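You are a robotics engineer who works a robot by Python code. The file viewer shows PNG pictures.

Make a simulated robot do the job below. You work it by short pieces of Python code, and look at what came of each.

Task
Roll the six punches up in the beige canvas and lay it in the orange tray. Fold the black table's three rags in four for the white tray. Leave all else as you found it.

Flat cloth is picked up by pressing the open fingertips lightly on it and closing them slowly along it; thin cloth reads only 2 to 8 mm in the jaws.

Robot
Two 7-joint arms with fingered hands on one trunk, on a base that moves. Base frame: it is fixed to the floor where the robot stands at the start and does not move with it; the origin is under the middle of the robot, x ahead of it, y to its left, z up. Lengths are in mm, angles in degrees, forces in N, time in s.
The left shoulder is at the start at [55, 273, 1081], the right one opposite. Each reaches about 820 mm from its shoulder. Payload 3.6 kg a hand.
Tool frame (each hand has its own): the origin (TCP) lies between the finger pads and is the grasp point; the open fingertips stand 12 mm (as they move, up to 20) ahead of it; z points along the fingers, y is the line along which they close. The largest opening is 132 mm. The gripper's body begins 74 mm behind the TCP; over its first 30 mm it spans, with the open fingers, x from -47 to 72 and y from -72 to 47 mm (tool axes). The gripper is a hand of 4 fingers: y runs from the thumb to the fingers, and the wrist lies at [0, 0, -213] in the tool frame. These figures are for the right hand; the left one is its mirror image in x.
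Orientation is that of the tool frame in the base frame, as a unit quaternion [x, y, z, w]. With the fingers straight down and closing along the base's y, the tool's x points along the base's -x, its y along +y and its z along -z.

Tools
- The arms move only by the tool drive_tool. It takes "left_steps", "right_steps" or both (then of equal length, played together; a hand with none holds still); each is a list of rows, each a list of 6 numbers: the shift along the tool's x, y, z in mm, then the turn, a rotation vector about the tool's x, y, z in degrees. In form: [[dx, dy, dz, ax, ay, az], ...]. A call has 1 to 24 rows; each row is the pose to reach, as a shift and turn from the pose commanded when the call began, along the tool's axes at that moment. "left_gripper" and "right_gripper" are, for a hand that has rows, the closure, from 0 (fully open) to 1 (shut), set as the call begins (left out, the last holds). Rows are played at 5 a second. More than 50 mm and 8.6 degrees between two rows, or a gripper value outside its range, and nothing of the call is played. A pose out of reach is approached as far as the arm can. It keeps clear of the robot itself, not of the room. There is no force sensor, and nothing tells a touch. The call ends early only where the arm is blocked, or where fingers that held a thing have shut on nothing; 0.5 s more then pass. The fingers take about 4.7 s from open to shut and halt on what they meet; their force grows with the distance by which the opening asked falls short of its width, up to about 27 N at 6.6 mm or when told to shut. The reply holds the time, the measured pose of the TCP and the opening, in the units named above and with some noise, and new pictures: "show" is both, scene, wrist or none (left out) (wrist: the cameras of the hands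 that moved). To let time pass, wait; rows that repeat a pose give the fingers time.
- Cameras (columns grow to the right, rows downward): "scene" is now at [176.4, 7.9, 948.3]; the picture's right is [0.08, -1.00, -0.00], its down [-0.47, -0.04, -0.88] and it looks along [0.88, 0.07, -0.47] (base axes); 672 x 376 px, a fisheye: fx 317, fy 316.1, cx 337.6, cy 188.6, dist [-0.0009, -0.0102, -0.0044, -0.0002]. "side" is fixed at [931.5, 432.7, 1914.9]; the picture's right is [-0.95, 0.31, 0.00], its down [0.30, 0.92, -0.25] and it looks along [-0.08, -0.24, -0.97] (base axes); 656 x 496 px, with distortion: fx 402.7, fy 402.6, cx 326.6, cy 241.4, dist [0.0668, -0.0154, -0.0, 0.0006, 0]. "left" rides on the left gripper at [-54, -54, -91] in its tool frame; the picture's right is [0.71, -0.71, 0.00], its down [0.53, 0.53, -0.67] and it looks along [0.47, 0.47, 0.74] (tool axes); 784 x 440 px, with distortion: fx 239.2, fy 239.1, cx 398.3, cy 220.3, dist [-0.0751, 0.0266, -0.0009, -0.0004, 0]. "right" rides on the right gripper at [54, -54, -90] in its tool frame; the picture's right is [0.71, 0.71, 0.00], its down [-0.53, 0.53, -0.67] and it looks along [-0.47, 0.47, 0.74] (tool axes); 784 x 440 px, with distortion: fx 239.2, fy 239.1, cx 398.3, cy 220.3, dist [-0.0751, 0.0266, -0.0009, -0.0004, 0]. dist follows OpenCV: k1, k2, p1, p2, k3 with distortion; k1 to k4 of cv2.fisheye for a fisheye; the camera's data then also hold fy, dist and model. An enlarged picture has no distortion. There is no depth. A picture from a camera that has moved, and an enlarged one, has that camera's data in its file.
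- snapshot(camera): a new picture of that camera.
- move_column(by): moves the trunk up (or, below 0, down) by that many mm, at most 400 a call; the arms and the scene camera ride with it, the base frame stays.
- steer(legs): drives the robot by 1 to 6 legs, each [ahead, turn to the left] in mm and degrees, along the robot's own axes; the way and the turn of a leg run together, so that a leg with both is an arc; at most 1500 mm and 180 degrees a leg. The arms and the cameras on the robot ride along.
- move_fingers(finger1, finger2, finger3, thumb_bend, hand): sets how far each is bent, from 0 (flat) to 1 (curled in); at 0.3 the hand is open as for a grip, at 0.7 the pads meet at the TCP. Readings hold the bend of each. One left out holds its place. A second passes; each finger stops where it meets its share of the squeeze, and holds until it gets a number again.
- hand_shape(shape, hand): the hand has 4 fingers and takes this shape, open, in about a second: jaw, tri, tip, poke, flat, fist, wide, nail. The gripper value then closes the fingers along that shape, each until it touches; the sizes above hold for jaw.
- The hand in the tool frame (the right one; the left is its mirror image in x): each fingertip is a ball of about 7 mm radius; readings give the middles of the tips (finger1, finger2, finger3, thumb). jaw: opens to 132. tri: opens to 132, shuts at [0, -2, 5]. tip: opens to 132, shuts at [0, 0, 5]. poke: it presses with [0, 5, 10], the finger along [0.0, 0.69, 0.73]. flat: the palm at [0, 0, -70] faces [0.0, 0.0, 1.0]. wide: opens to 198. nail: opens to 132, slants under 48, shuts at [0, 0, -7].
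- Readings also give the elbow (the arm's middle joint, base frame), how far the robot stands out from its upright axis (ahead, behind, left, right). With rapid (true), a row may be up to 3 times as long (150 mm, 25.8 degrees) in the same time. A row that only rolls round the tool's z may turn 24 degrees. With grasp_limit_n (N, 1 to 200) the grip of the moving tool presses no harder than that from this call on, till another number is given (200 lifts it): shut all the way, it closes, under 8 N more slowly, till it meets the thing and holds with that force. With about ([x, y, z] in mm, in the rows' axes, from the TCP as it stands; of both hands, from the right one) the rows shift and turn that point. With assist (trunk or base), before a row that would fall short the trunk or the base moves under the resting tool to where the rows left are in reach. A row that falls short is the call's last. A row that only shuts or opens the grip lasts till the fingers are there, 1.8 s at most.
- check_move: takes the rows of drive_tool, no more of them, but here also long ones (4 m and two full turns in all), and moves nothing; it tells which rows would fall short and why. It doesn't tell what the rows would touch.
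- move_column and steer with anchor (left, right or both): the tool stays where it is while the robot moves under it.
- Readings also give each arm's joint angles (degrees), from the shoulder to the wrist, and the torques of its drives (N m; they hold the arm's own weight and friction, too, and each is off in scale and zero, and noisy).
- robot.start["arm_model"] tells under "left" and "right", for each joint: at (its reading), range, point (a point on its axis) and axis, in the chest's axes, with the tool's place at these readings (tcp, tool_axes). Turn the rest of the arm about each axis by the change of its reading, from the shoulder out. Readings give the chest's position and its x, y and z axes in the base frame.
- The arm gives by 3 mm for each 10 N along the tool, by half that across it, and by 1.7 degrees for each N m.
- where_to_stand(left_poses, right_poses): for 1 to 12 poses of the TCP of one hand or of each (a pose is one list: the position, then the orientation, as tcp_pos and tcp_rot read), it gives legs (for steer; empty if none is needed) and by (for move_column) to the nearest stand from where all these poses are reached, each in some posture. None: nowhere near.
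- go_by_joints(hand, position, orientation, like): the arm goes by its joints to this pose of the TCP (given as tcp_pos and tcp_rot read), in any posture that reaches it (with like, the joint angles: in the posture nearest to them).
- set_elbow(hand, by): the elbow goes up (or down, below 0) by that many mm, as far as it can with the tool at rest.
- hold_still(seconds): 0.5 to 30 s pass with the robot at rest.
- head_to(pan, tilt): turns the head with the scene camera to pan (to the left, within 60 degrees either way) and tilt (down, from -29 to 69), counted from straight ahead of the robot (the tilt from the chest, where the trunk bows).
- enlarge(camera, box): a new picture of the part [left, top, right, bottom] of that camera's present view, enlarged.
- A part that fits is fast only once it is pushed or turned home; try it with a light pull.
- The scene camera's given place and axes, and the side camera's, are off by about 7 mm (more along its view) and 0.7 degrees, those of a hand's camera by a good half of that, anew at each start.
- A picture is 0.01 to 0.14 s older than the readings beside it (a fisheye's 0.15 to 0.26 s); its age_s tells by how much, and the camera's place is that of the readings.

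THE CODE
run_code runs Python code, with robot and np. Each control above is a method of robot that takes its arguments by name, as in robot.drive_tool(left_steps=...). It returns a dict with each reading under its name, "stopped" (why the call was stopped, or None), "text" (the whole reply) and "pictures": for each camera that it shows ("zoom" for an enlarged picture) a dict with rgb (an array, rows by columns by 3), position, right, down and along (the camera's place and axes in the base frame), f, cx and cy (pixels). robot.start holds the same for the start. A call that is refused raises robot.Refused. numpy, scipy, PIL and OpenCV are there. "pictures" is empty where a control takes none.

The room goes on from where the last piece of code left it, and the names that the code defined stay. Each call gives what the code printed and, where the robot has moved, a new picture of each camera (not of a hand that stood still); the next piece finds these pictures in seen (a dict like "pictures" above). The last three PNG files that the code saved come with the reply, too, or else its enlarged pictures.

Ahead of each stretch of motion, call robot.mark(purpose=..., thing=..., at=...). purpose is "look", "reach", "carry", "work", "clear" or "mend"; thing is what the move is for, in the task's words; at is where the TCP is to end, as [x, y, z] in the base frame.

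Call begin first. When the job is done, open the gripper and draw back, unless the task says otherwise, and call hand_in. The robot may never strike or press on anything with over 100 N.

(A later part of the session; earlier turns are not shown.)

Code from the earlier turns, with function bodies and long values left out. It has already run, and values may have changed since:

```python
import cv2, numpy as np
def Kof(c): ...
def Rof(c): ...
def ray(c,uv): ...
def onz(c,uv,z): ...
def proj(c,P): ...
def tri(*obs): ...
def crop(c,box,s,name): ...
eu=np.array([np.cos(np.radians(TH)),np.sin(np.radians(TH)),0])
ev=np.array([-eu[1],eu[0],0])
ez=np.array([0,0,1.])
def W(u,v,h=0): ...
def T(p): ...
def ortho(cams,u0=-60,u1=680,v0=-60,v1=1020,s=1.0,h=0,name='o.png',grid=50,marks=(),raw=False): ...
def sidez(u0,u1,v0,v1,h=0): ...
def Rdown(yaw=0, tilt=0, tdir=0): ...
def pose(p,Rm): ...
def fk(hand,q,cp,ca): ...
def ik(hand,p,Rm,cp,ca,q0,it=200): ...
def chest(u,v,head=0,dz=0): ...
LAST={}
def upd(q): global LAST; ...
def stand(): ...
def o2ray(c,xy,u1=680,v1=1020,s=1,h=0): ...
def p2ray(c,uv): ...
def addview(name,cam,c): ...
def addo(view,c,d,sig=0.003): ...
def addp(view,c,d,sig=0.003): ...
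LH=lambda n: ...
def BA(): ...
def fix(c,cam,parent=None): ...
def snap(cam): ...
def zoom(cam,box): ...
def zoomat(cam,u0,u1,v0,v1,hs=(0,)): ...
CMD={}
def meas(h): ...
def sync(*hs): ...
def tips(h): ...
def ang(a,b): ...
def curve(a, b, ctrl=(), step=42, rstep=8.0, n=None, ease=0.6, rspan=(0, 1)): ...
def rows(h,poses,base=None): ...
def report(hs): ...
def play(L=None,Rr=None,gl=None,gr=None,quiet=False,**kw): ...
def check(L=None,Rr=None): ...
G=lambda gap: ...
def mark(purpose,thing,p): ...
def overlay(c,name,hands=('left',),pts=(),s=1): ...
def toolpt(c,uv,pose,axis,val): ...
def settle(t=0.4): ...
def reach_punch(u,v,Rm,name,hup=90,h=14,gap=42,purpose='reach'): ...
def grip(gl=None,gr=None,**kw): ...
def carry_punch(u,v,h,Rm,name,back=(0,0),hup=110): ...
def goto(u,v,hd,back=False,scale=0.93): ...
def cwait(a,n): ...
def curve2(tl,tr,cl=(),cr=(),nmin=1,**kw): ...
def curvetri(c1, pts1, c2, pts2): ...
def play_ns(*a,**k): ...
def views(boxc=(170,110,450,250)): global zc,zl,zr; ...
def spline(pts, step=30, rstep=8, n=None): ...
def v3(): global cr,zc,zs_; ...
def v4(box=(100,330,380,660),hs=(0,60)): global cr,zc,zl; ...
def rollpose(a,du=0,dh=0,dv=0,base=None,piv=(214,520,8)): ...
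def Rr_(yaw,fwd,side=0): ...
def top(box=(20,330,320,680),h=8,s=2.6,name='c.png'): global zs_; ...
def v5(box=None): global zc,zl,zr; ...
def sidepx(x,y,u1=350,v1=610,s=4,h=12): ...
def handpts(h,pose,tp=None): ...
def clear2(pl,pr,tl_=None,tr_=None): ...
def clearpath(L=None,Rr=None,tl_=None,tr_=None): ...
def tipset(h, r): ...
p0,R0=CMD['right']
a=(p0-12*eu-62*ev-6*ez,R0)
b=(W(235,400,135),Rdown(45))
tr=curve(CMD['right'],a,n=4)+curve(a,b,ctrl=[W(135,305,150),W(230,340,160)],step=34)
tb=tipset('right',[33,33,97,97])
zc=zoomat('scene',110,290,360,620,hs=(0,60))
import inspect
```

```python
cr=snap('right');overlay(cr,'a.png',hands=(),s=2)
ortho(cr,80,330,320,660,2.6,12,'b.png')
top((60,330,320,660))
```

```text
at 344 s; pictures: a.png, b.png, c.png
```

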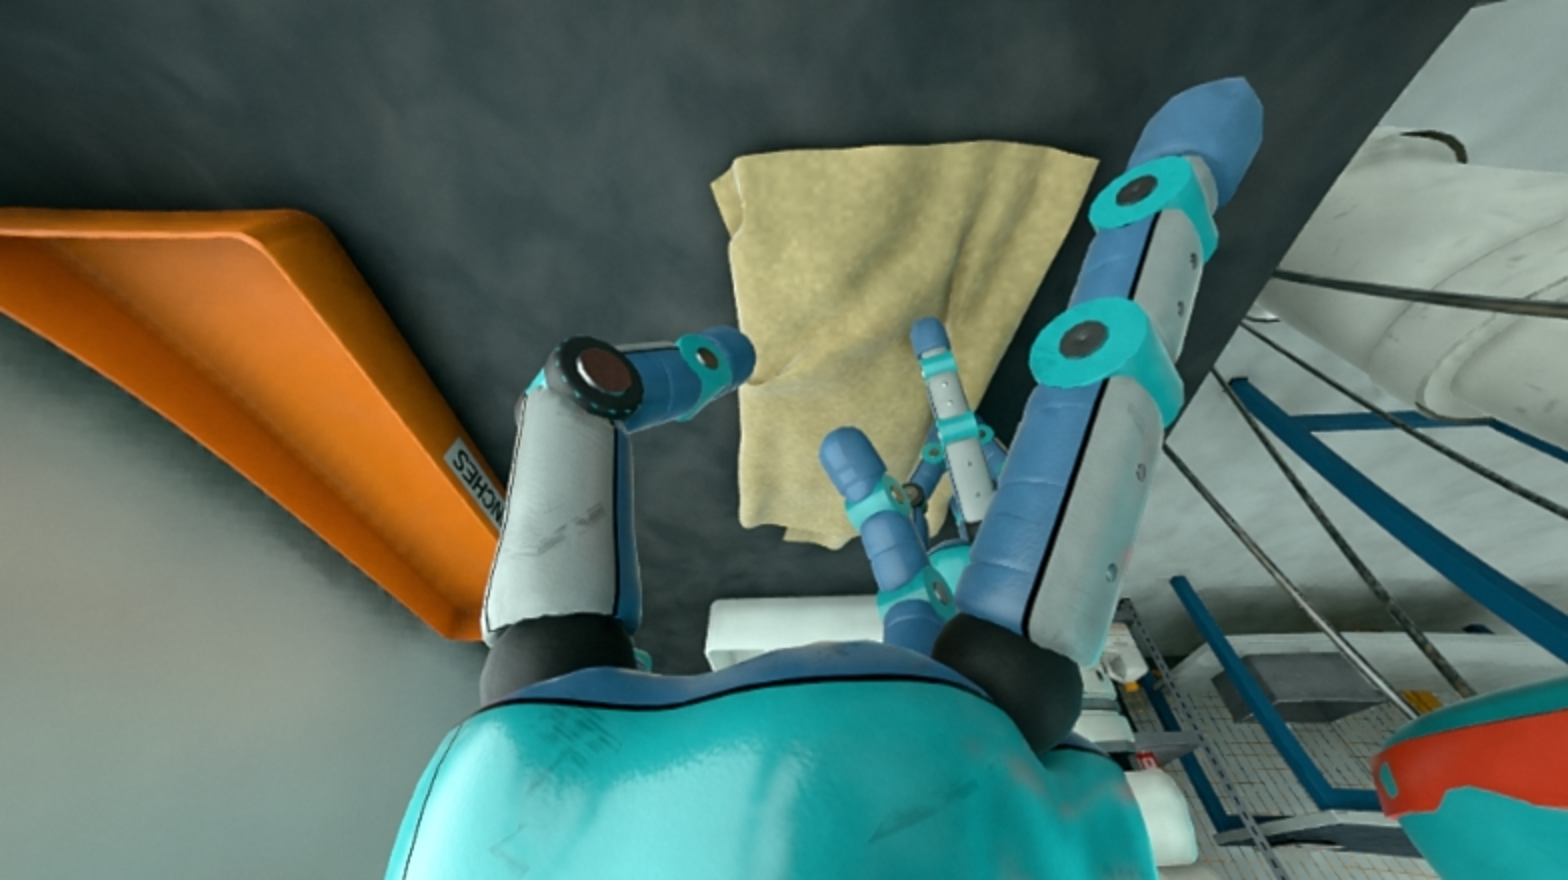

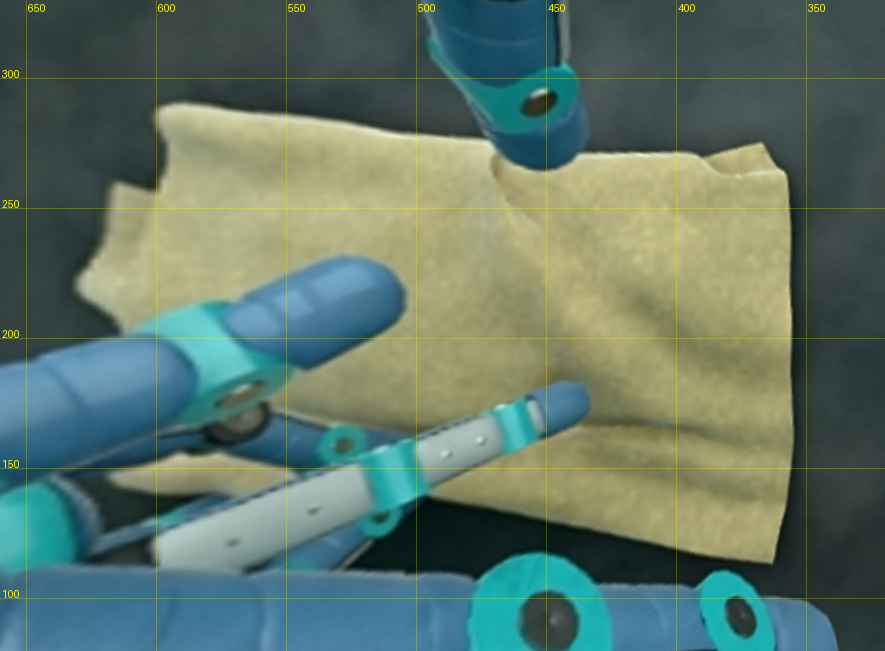

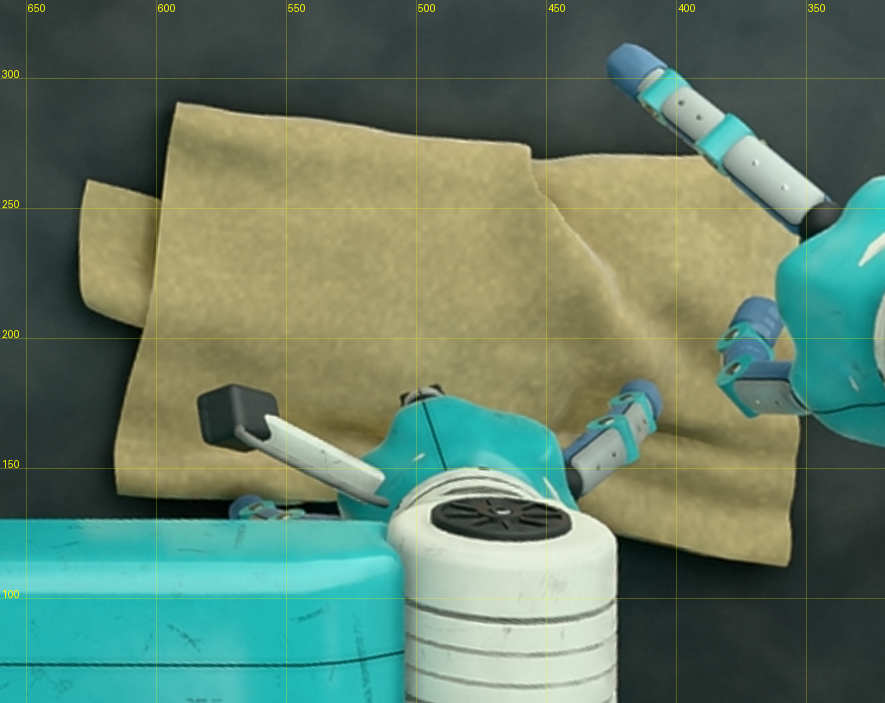

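```python
print(LAST['left_fingertips'],LAST['right_fingertips'])
print([k for k in LAST.keys()])
trs=tipset('right',[33,33,112,112]);trs[2][2]=-20;trs[3][2]=-20
for Rr0,nm in((Rdown(45),'vert'),(Rdown(45,8,180),'lean8')):
  pr=(W(200,494,19.5),Rr0)
  print(nm,T(pr[0]+pr[1].apply(np.array(trs))).round(0))
  for uL in (140,130,120):
    for hL in (38,50):
      out=[]
      for yaw,tilt,td in((90,22,-30),(90,30,-15),(90,35,0),(90,40,-15),(110,35,0),(70,35,-20)):
        pl=(W(uL,490,hL),Rdown(yaw,tilt,td))
        c=clear2(pl,pr,None,trs)
        lo=T(handpts('left',pl)[0])[:,2].min()
        wr=T(pl[0]+pl[1].apply([0,0,-213]))
        out.append('%d(lo%d,wu%d)'%(c[0],lo,wr[0]))
      print(uL,hL,out)
```

```text
[[-75.2, 0.3, 4.4], [0.2, 8.7, 11.6], [76.0, -0.7, 3.5], [0.0, -0.4, 6.7]] [[93.7, -0.4, -6.7], [-0.1, 20.5, 4.8], [-95.5, -0.4, -10.0], [0.1, -22.3, 4.8]]
['stopped', 'text', 't', 'left_tcp_pos', 'left_tcp_rot', 'left_finger_gap', 'left_shape', 'left_bend', 'left_fingertips', 'left_joint angles', 'left_joint torques', 'left_elbow', 'right_tcp_pos', 'right_tcp_rot', 'right_finger_gap', 'right_shape', 'right_bend', 'right_fingertips', 'right_joint angles', 'right_joint torques', 'right_elbow', 'trunk travel left (down, up)', 'robot x, y, heading', 'stands out', 'chest position', 'chest axes', 'head pan, tilt', 'arm_model', "left joints allow a turn about the tool's z of", 'left hand out of reach, approached as far as the arm can', "right joints allow a turn about the tool's z of", 'stopped in row 5 (left hand)', 'stopped in row 1 (left hand)', 'stopped in row 6 (left hand)', 'stopped in row 5 (right hand)']
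vert [[177. 471.  13.]
 [177. 517.  13.]
 [279. 573.  40.]
 [279. 415.  40.]]
140 38 ['-13(lo19,wu70)', '-6(lo23,wu37)', '-3(lo23,wu17)', '-2(lo21,wu7)', '-2(lo19,wu17)', '-3(lo23,wu25)']
140 50 ['-16(lo31,wu70)', '-11(lo35,wu37)', '-11(lo35,wu17)', '-9(lo33,wu7)', '-10(lo31,wu17)', '-11(lo35,wu25)']
130 38 ['-5(lo19,wu60)', '1(lo23,wu27)', '2(lo23,wu7)', '4(lo21,wu-2)', '4(lo19,wu7)', '3(lo23,wu15)']
130 50 ['-10(lo31,wu60)', '-5(lo35,wu27)', '-5(lo35,wu7)', '-2(lo33,wu-2)', '-3(lo31,wu7)', '-4(lo35,wu15)']
120 38 ['3(lo19,wu50)', '8(lo23,wu17)', '9(lo23,wu-2)', '11(lo21,wu-12)', '12(lo19,wu-2)', '10(lo23,wu5)']
120 50 ['-1(lo31,wu50)', '2(lo35,wu17)', '3(lo35,wu-2)', '5(lo33,wu-12)', '5(lo31,wu-2)', '4(lo35,wu5)']
lean8 [[176. 471.  17.]
 [176. 517.  17.]
 [281. 573.  28.]
 [281. 415.  28.]]
140 38 ['-1(lo19,wu70)', '4(lo23,wu37)', '6(lo23,wu17)', '8(lo21,wu7)', '5(lo19,wu17)', '4(lo23,wu25)']
140 50 ['-7(lo31,wu70)', '-2(lo35,wu37)', '-1(lo35,wu17)', '0(lo33,wu7)', '0(lo31,wu17)', '0(lo35,wu25)']
130 38 ['6(lo19,wu60)', '12(lo23,wu27)', '13(lo23,wu7)', '15(lo21,wu-2)', '12(lo19,wu7)', '11(lo23,wu15)']
130 50 ['1(lo31,wu60)', '5(lo35,wu27)', '6(lo35,wu7)', '8(lo33,wu-2)', '8(lo31,wu7)', '7(lo35,wu15)']
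120 38 ['15(lo19,wu50)', '20(lo23,wu17)', '21(lo23,wu-2)', '23(lo21,wu-12)', '20(lo19,wu-2)', '19(lo23,wu5)']
120 50 ['10(lo31,wu50)', '13(lo35,wu17)', '15(lo35,wu-2)', '17(lo33,wu-12)', '17(lo31,wu-2)', '16(lo35,wu5)']
at 344 s; pictures: none, as the robot has not moved
```

```python
tl=(W(127,490,37),Rdown(90,26,-25));tr=(W(198,494,62),Rdown(45,7,180))
L,Rr=curve2(tl,tr,cr=[W(225,480,125)],nmin=7)
L=curve(CMD['left'],tl,n=5)
print(clearpath(L,Rr,None,trs));check(L,Rr)
```

```text
[22, 20, 23, 23, 17, 10, 11]
every row is in reach
left fingertips at the last pose, as now bent (base frame): [[665.0, 332.0, 864.0], [640.0, 260.0, 867.0], [625.0, 190.0, 891.0], [647.0, 260.0, 876.0]]
right fingertips at the last pose, as now bent (base frame): [[643.0, 199.0, 924.0], [711.0, 265.0, 907.0], [805.0, 296.0, 912.0], [733.0, 228.0, 903.0]]
at 344 s; pictures: scene, side
```

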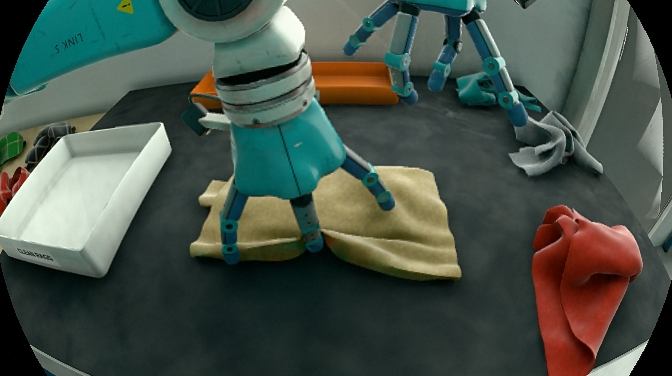

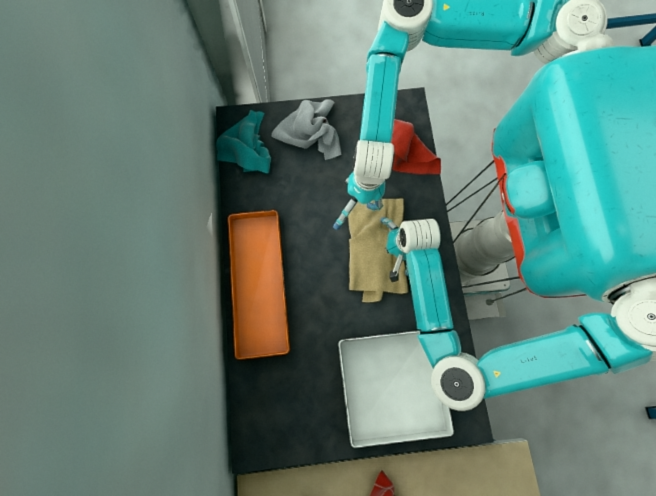

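```python
mark('reach','beige canvas',tr[0])
upd(robot.move_fingers(hand='right',finger1=0.54,finger2=0.54,finger3=0.0,thumb_bend=0.0))
play_ns(L,Rr)
print(LAST['right_fingertips'],LAST['right_bend'],LAST['left_joint torques'])
v4((60,330,340,640))
```

```text
left tcp [125.5 489.9  35.3] err [-1.5 -0.1 -1.7] rot err 1.7 gap 0.0 tip h [17.8 21.4 46.1 29.5] q [  62.   27.  -86.  126. -148.   88.  111.]
right tcp [205.8 492.1  64.2] err [ 7.8 -1.9  2.2] rot err 2.2 gap 94.8 tip h [58.2 63.  66.9 66.5] q [ 83.  14. -83.  77. -89.  79. 125.]
[[44.3, -0.1, 9.7], [0.7, 33.0, 4.3], [-98.3, 0.3, -10.9], [-0.3, -98.0, -11.3]] [0.46, 0.54, 0.0, 0.03] [13.66, 1.79, 6.0, 2.07, -0.32, -0.09, 0.1]
at 347 s; pictures: scene, right, left, side, a.png, b.png, c.png
```

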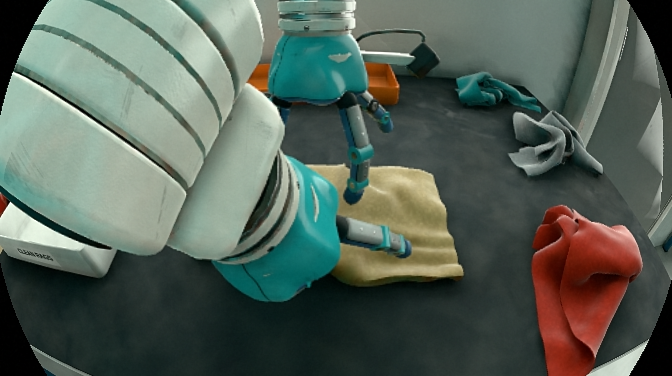

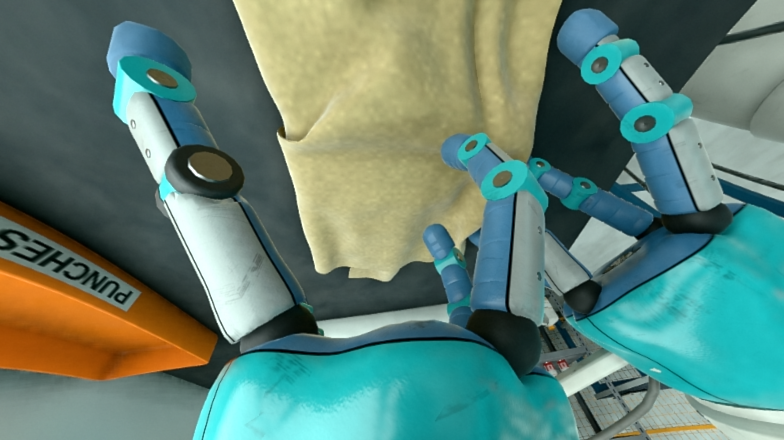

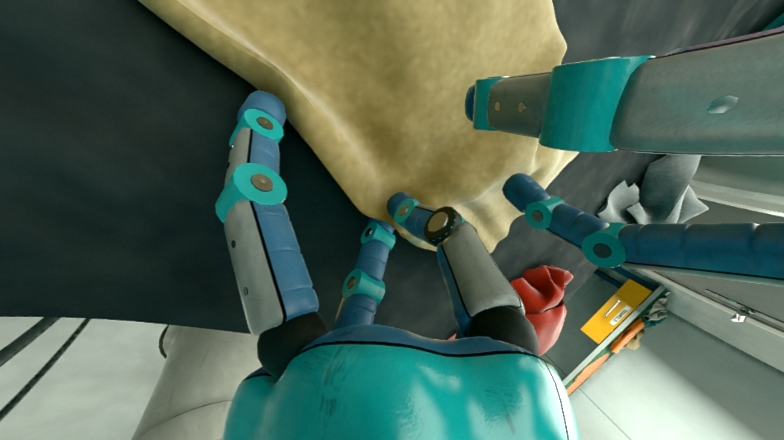

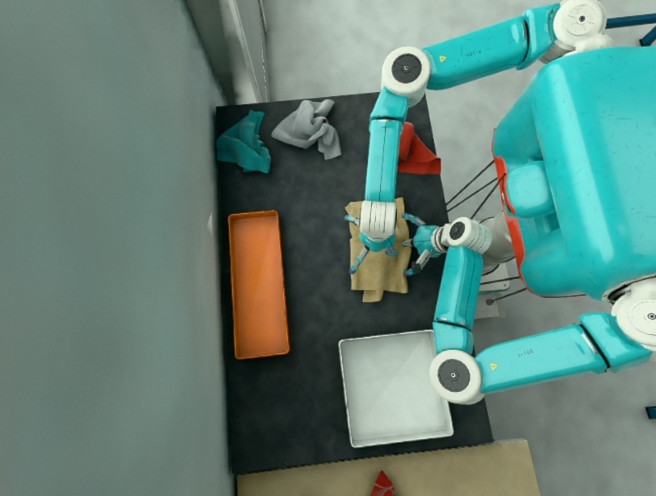

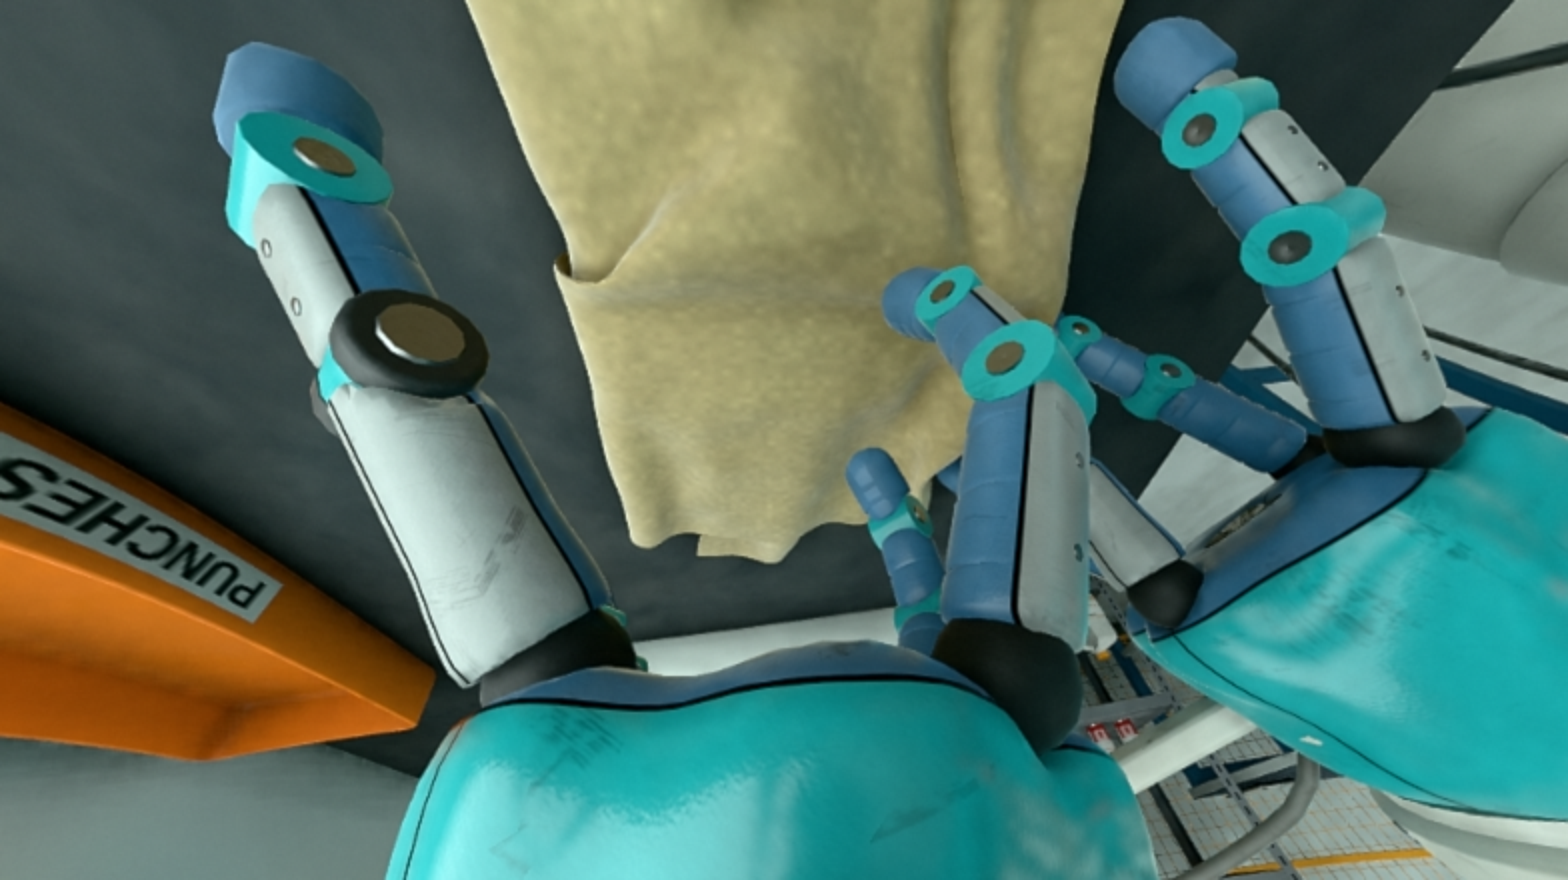

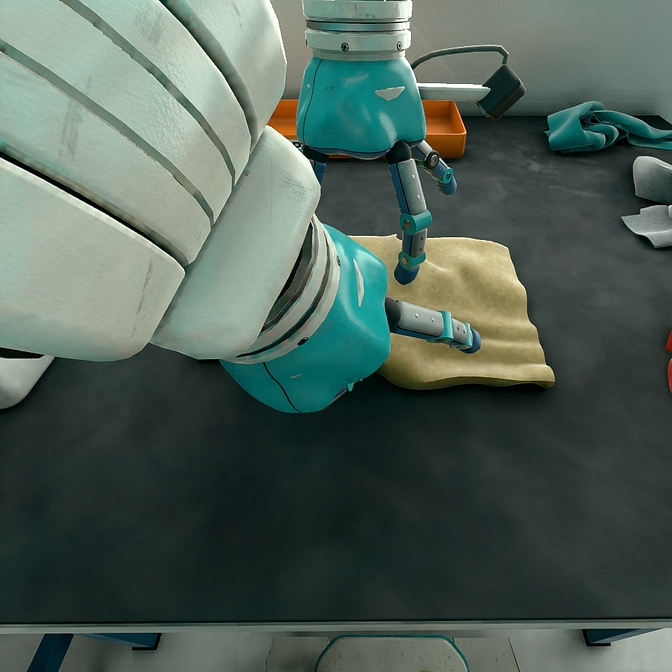

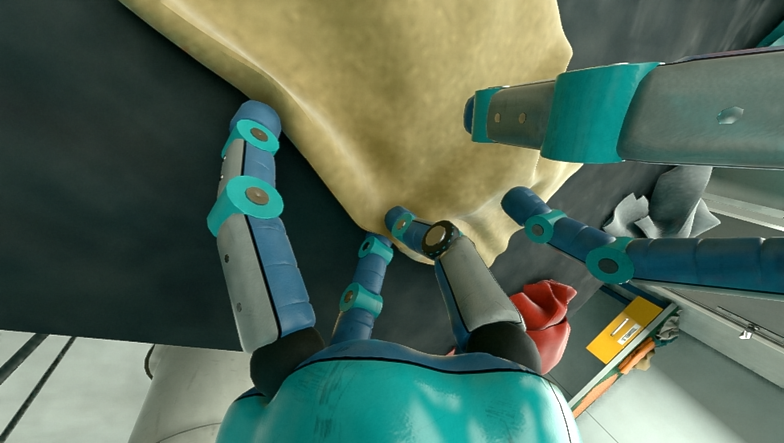

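```python
cr=snap('right');cl=snap('left')
ortho(cr,90,310,370,620,3.2,18,'a.png',marks=[T(t) for t in tips('right')])
ortho(cl,90,310,370,620,3.2,18,'b.png',marks=[T(t) for t in tips('right')])
top((90,310,340,640),h=15,s=3)
print(T(cr['position']),T(tips('right')).round(0))
```

```text
[215.2 411.3 156.9] [[172. 462.  58.]
 [183. 516.  63.]
 [279. 559.  67.]
 [274. 420.  66.]]
at 347 s; pictures: a.png, b.png, c.png
```

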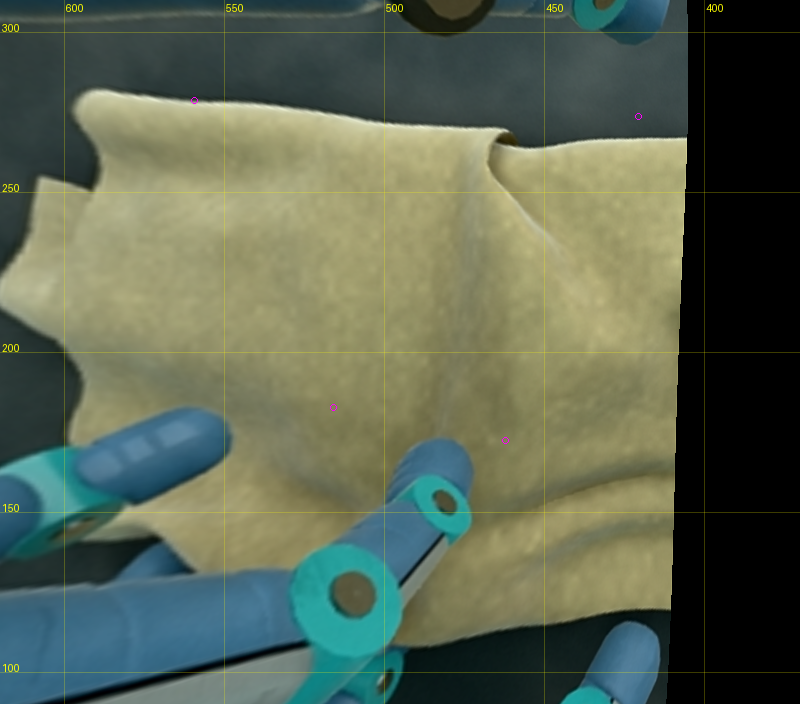

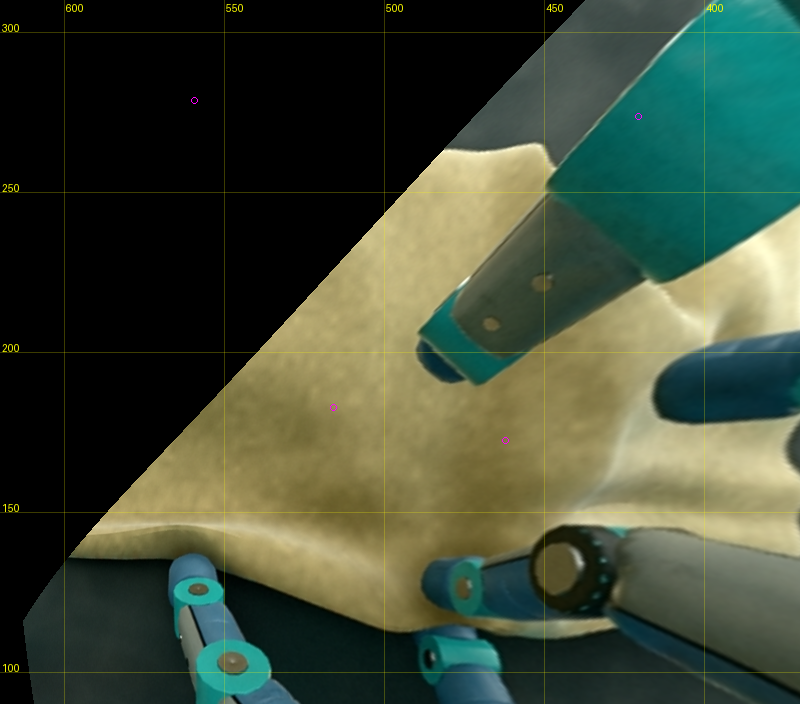

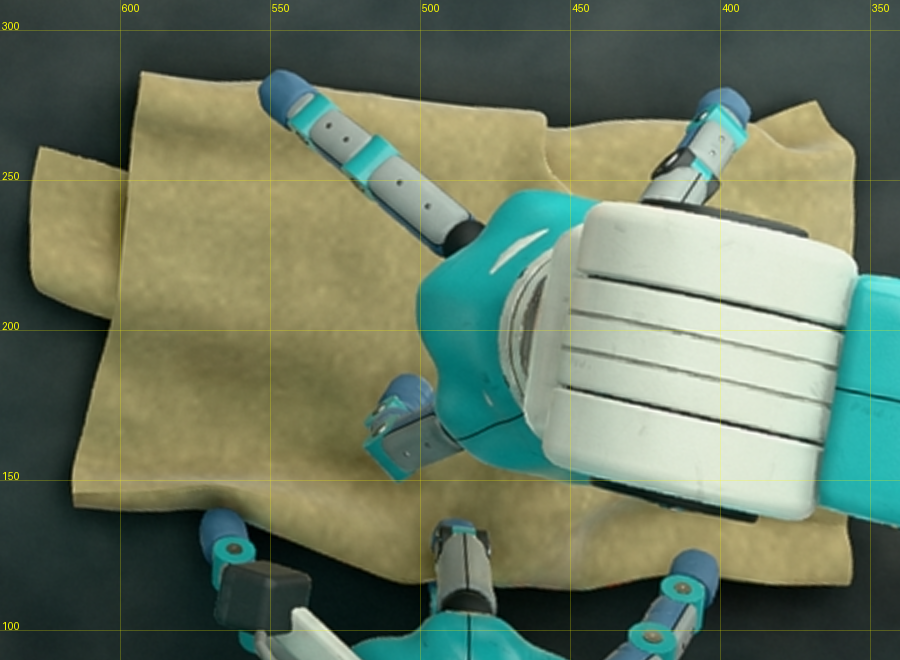

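```python
trs=tipset('right',[33,33,98,98])
tr=(W(195,493,19.5),Rdown(45,0,180))
Rr=curve(CMD['right'],tr,n=5)
L=[CMD['left']]*2+curve(CMD['left'],(W(120,490,37),Rdown(90,26,-20)),n=3)
print(clearpath(L,Rr,None,trs))
L=curve(CMD['left'],(W(121,490,37),Rdown(90,28,-20)),n=5)
print(clearpath(L,Rr,None,trs))
check(L,Rr)
check([(W(u,490,37),Rdown(90,t,-20)) for u,t in((110,25),(100,22),(90,18),(80,15),(70,12),(60,10))])
```

```text
[11, 13, 12, 7, 2]
[12, 14, 13, 8, 2]
every row is in reach
left fingertips at the last pose, as now bent (base frame): [[659.0, 334.0, 866.0], [634.0, 262.0, 867.0], [620.0, 191.0, 889.0], [641.0, 262.0, 876.0]]
right fingertips at the last pose, as now bent (base frame): [[685.0, 227.0, 859.0], [702.0, 276.0, 863.0], [803.0, 297.0, 879.0], [769.0, 163.0, 879.0]]
every row is in reach
left fingertips at the last pose, as now bent (base frame): [[596.0, 350.0, 871.0], [572.0, 278.0, 867.0], [562.0, 204.0, 879.0], [580.0, 276.0, 873.0]]
at 347 s; pictures: scene, side
```

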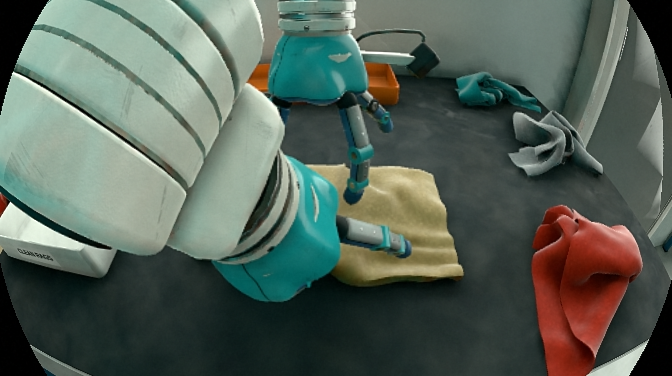

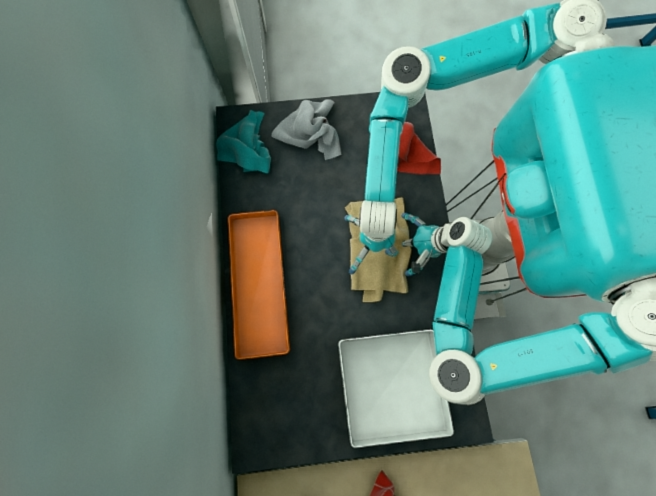

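```python
tr=(W(195,493,19.5),Rdown(45,3,180))
Rr=curve(CMD['right'],tr,n=5)
print(clearpath(L,Rr,None,trs))
mark('work','beige canvas',tr[0])
play_ns(L,Rr)
print(T(tips('right')).round(0),LAST['right_bend'],LAST['left_joint torques'],LAST['right_joint torques'])
def v6(box=(60,310,340,640),h=15):
    global cr,cl
    cr=zoom('right',[200,0,600,330]);overlay(cr,'a.png',hands=(),s=1)
    cl=snap('left');overlay(cl,'b.png',hands=(),s=1.5)
    top(box,h=h,s=3)
v6()
```

```text
[12, 14, 14, 12, 7]
left tcp [120.6 490.3  35. ] err [-0.4  0.3 -2. ] rot err 2.0 gap 0.0 tip h [19.6 20.9 43.9 29.3] q [  62.   25.  -88.  126. -151.   92.  113.]
right tcp [202.5 491.6  23. ] err [ 7.5 -1.4  3.5] rot err 2.1 gap 90.0 tip h [19.4 20.3 30.5 29.7] q [ 80.  12. -87.  78. -95.  75. 128.]
[[179. 469.  19.]
 [179. 515.  20.]
 [275. 559.  30.]
 [270. 420.  30.]] [0.54, 0.54, 0.0, 0.03] [12.96, 1.05, 5.52, 2.19, -0.29, -0.08, 0.12] [13.04, 3.63, 3.57, -0.45, -0.06, -0.16, 0.14]
Traceback (most recent call last):
  File "code144", line 12, in <module>
    v6()
    ~~^^
  File "code144", line 10, in v6
    cl=snap('left');overlay(cl,'b.png',hands=(),s=1.5)
                    ~~~~~~~^^^^^^^^^^^^^^^^^^^^^^^^^^^
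  File "code13", line 3, in overlay
    im=Image.fromarray(c['rgb']);im=im.resize((im.width*s,im.height*s),Image.BICUBIC);d=ImageDraw.Draw(im)
                                    ~~~~~~~~~^^^^^^^^^^^^^^^^^^^^^^^^^^^^^^^^^^^^^^^^
TypeError: 'float' object cannot be interpreted as an integer
at 349 s; pictures: scene, right, left, side, a.png
```

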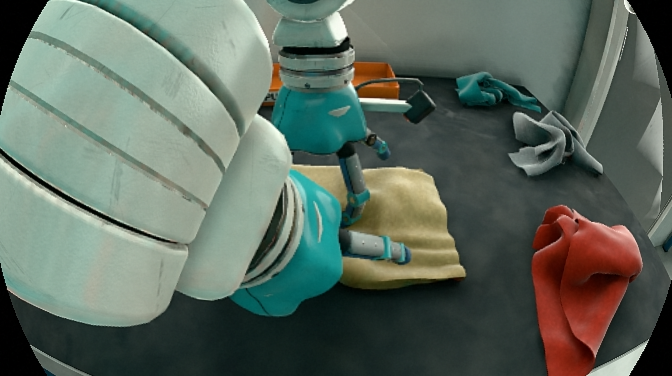

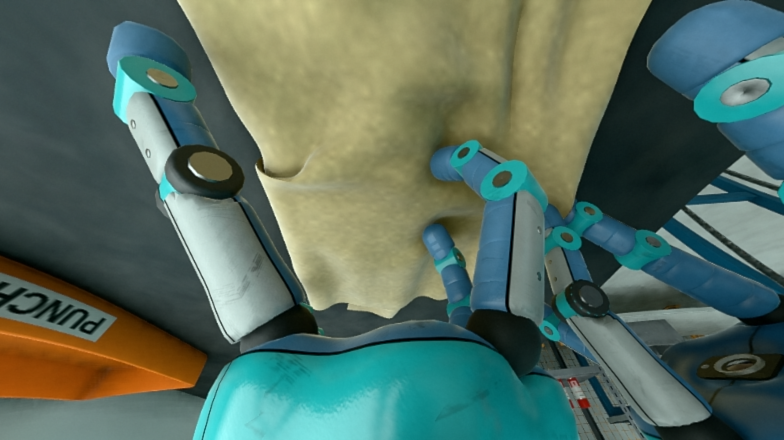

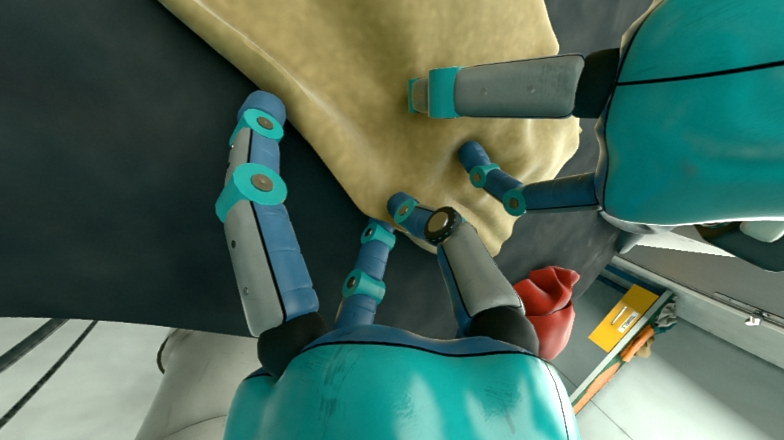

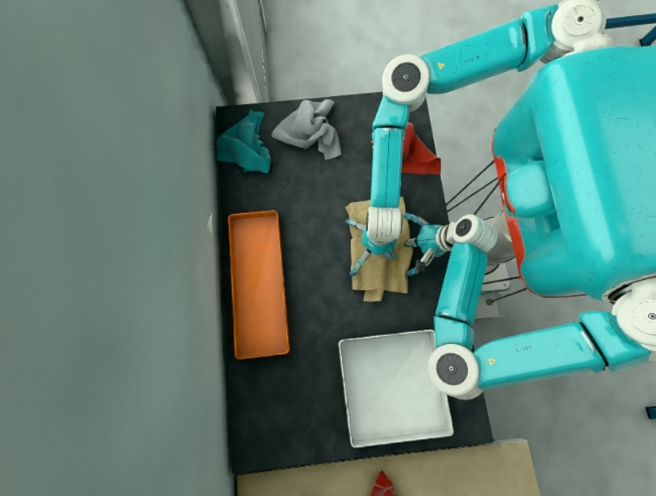

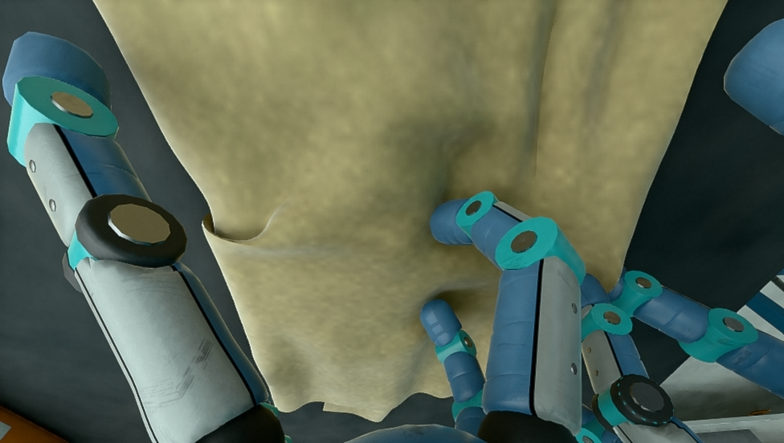

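```python
sync('left','right')
def v6(box=(40,310,340,640),h=15):
    global cr,cl
    cr=zoom('right',[200,0,600,330]);overlay(cr,'a.png',hands=(),s=1)
    cl=zoom('left',[200,0,640,280]);overlay(cl,'b.png',hands=(),s=1)
    top(box,h=h,s=3)
pr=(W(200,492,18.5),CMD['right'][1])
Rr=curve(CMD['right'],pr,n=2)
tl=(W(92,490,35),Rdown(90,20,-20))
L=[CMD['left']]+curve(CMD['left'],tl,n=8)
mark('work','beige canvas',tl[0])
play_ns(L,Rr)
print(T(tips('right')).round(0),LAST['right_bend'],LAST['left_joint torques'],LAST['right_joint torques'])
v6()
```

```text
left tcp [ 94.6 490.3  34.9] err [ 2.6  0.3 -0.1] rot err 0.7 gap 0.0 tip h [21.7 21.2 40.9 28.8] q [  62.   23.  -84.  126. -141.   94.  114.]
right tcp [196.3 493.5  17.7] err [-3.7  1.5 -0.8] rot err 0.5 gap 92.4 tip h [13.9 13.7 24.5 23.8] q [ 80.  12. -87.  78. -95.  74. 128.]
[[167. 466.  14.]
 [171. 519.  14.]
 [269. 561.  25.]
 [264. 422.  24.]] [0.5, 0.52, 0.0, 0.03] [10.35, -0.68, 4.3, 5.45, 1.26, -0.52, 0.1] [15.02, 6.65, 3.92, -2.9, -1.65, -0.32, 0.04]
at 351 s; pictures: scene, right, left, side, a.png, b.png, c.png
```

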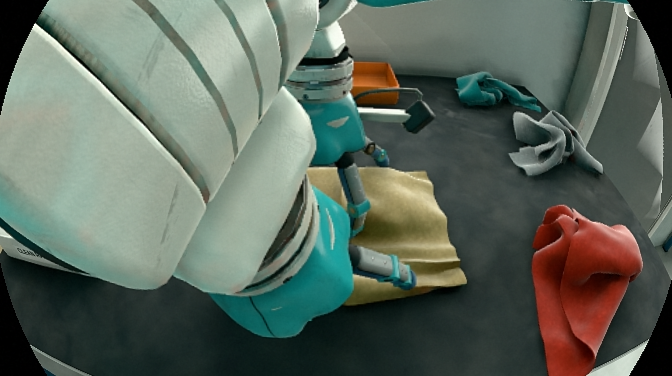

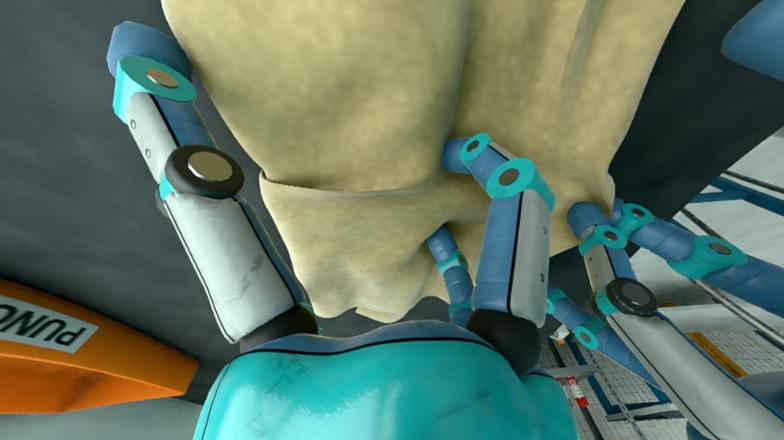

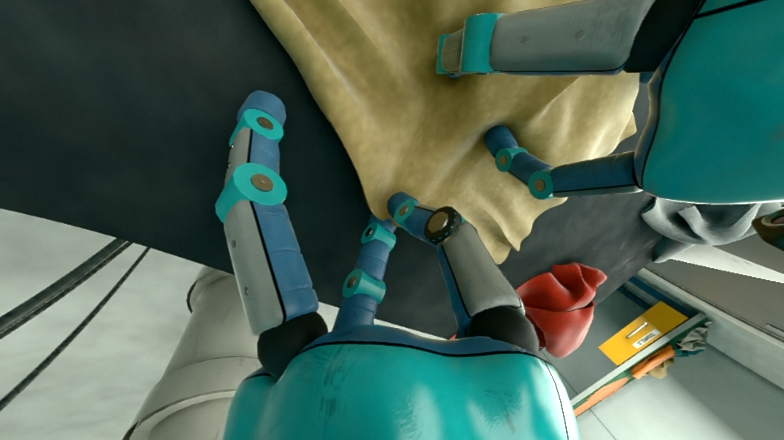

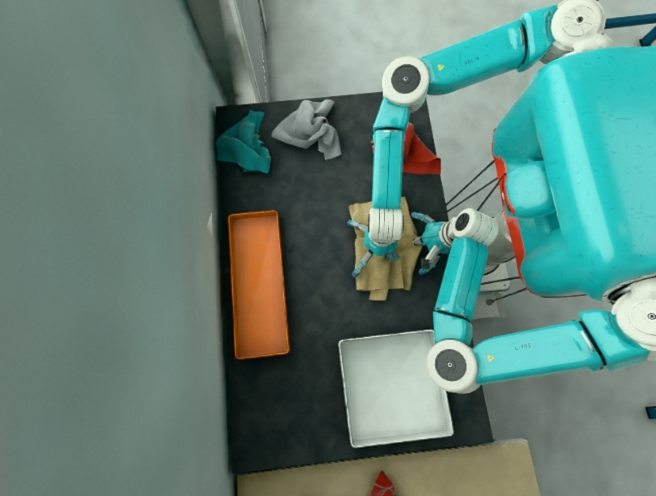

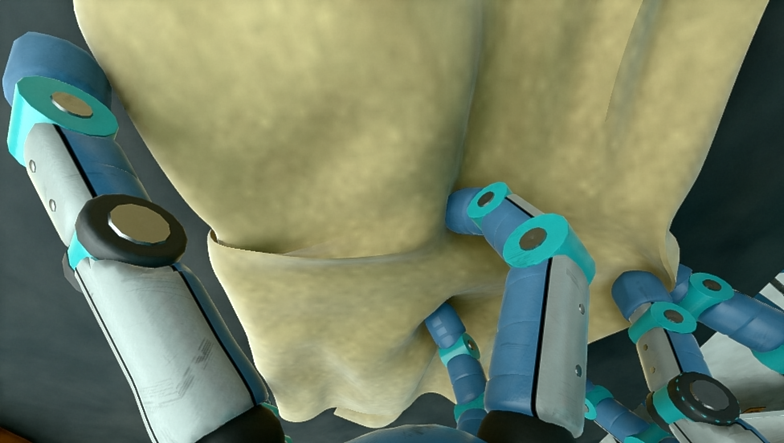

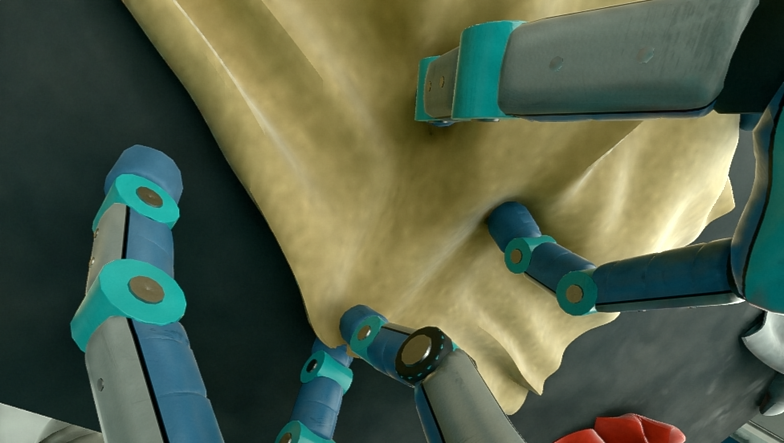

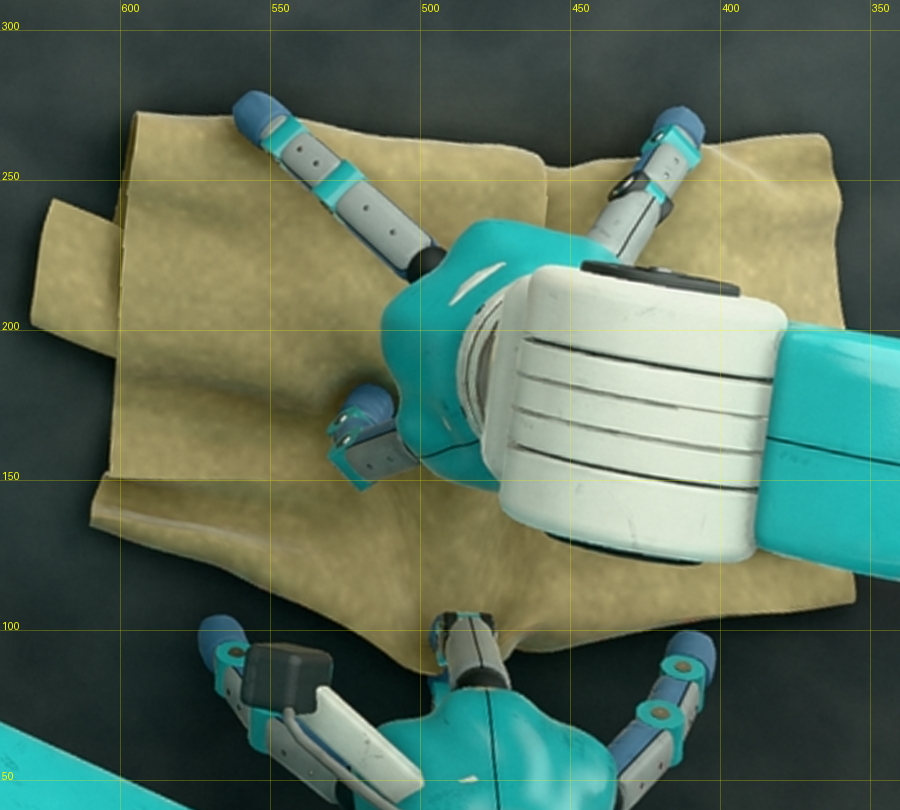

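```python
pr=(W(204,492,19),CMD['right'][1])
tl=(W(72,490,35),Rdown(90,14,-20))
L=curve(CMD['left'],tl,n=7);Rr=curve(CMD['right'],pr,n=7)
mark('work','beige canvas',tl[0])
play_ns(L,Rr)
print(T(tips('right')).round(0),LAST['right_bend'],LAST['left_joint torques'],LAST['right_joint torques'])
v6()
```

```text
left tcp [ 75.6 490.   34.7] err [ 3.6  0.  -0.3] rot err 0.9 gap 0.0 tip h [23.8 21.5 38.1 29.3] q [  61.   22.  -83.  126. -134.   96.  113.]
right tcp [197.2 494.2  18.8] err [-6.8  2.2 -0.2] rot err 0.8 gap 94.4 tip h [14.6 14.9 25.5 24.5] q [ 80.  12. -87.  78. -95.  74. 128.]
[[165. 465.  15.]
 [170. 524.  15.]
 [270. 561.  26.]
 [264. 422.  24.]] [0.47, 0.5, 0.0, 0.03] [8.97, -3.44, 3.68, 5.87, 2.17, -0.64, 0.14] [16.23, 8.47, 3.71, -4.44, -2.84, -0.55, 0.08]
at 353 s; pictures: scene, right, left, side, a.png, b.png, c.png
```

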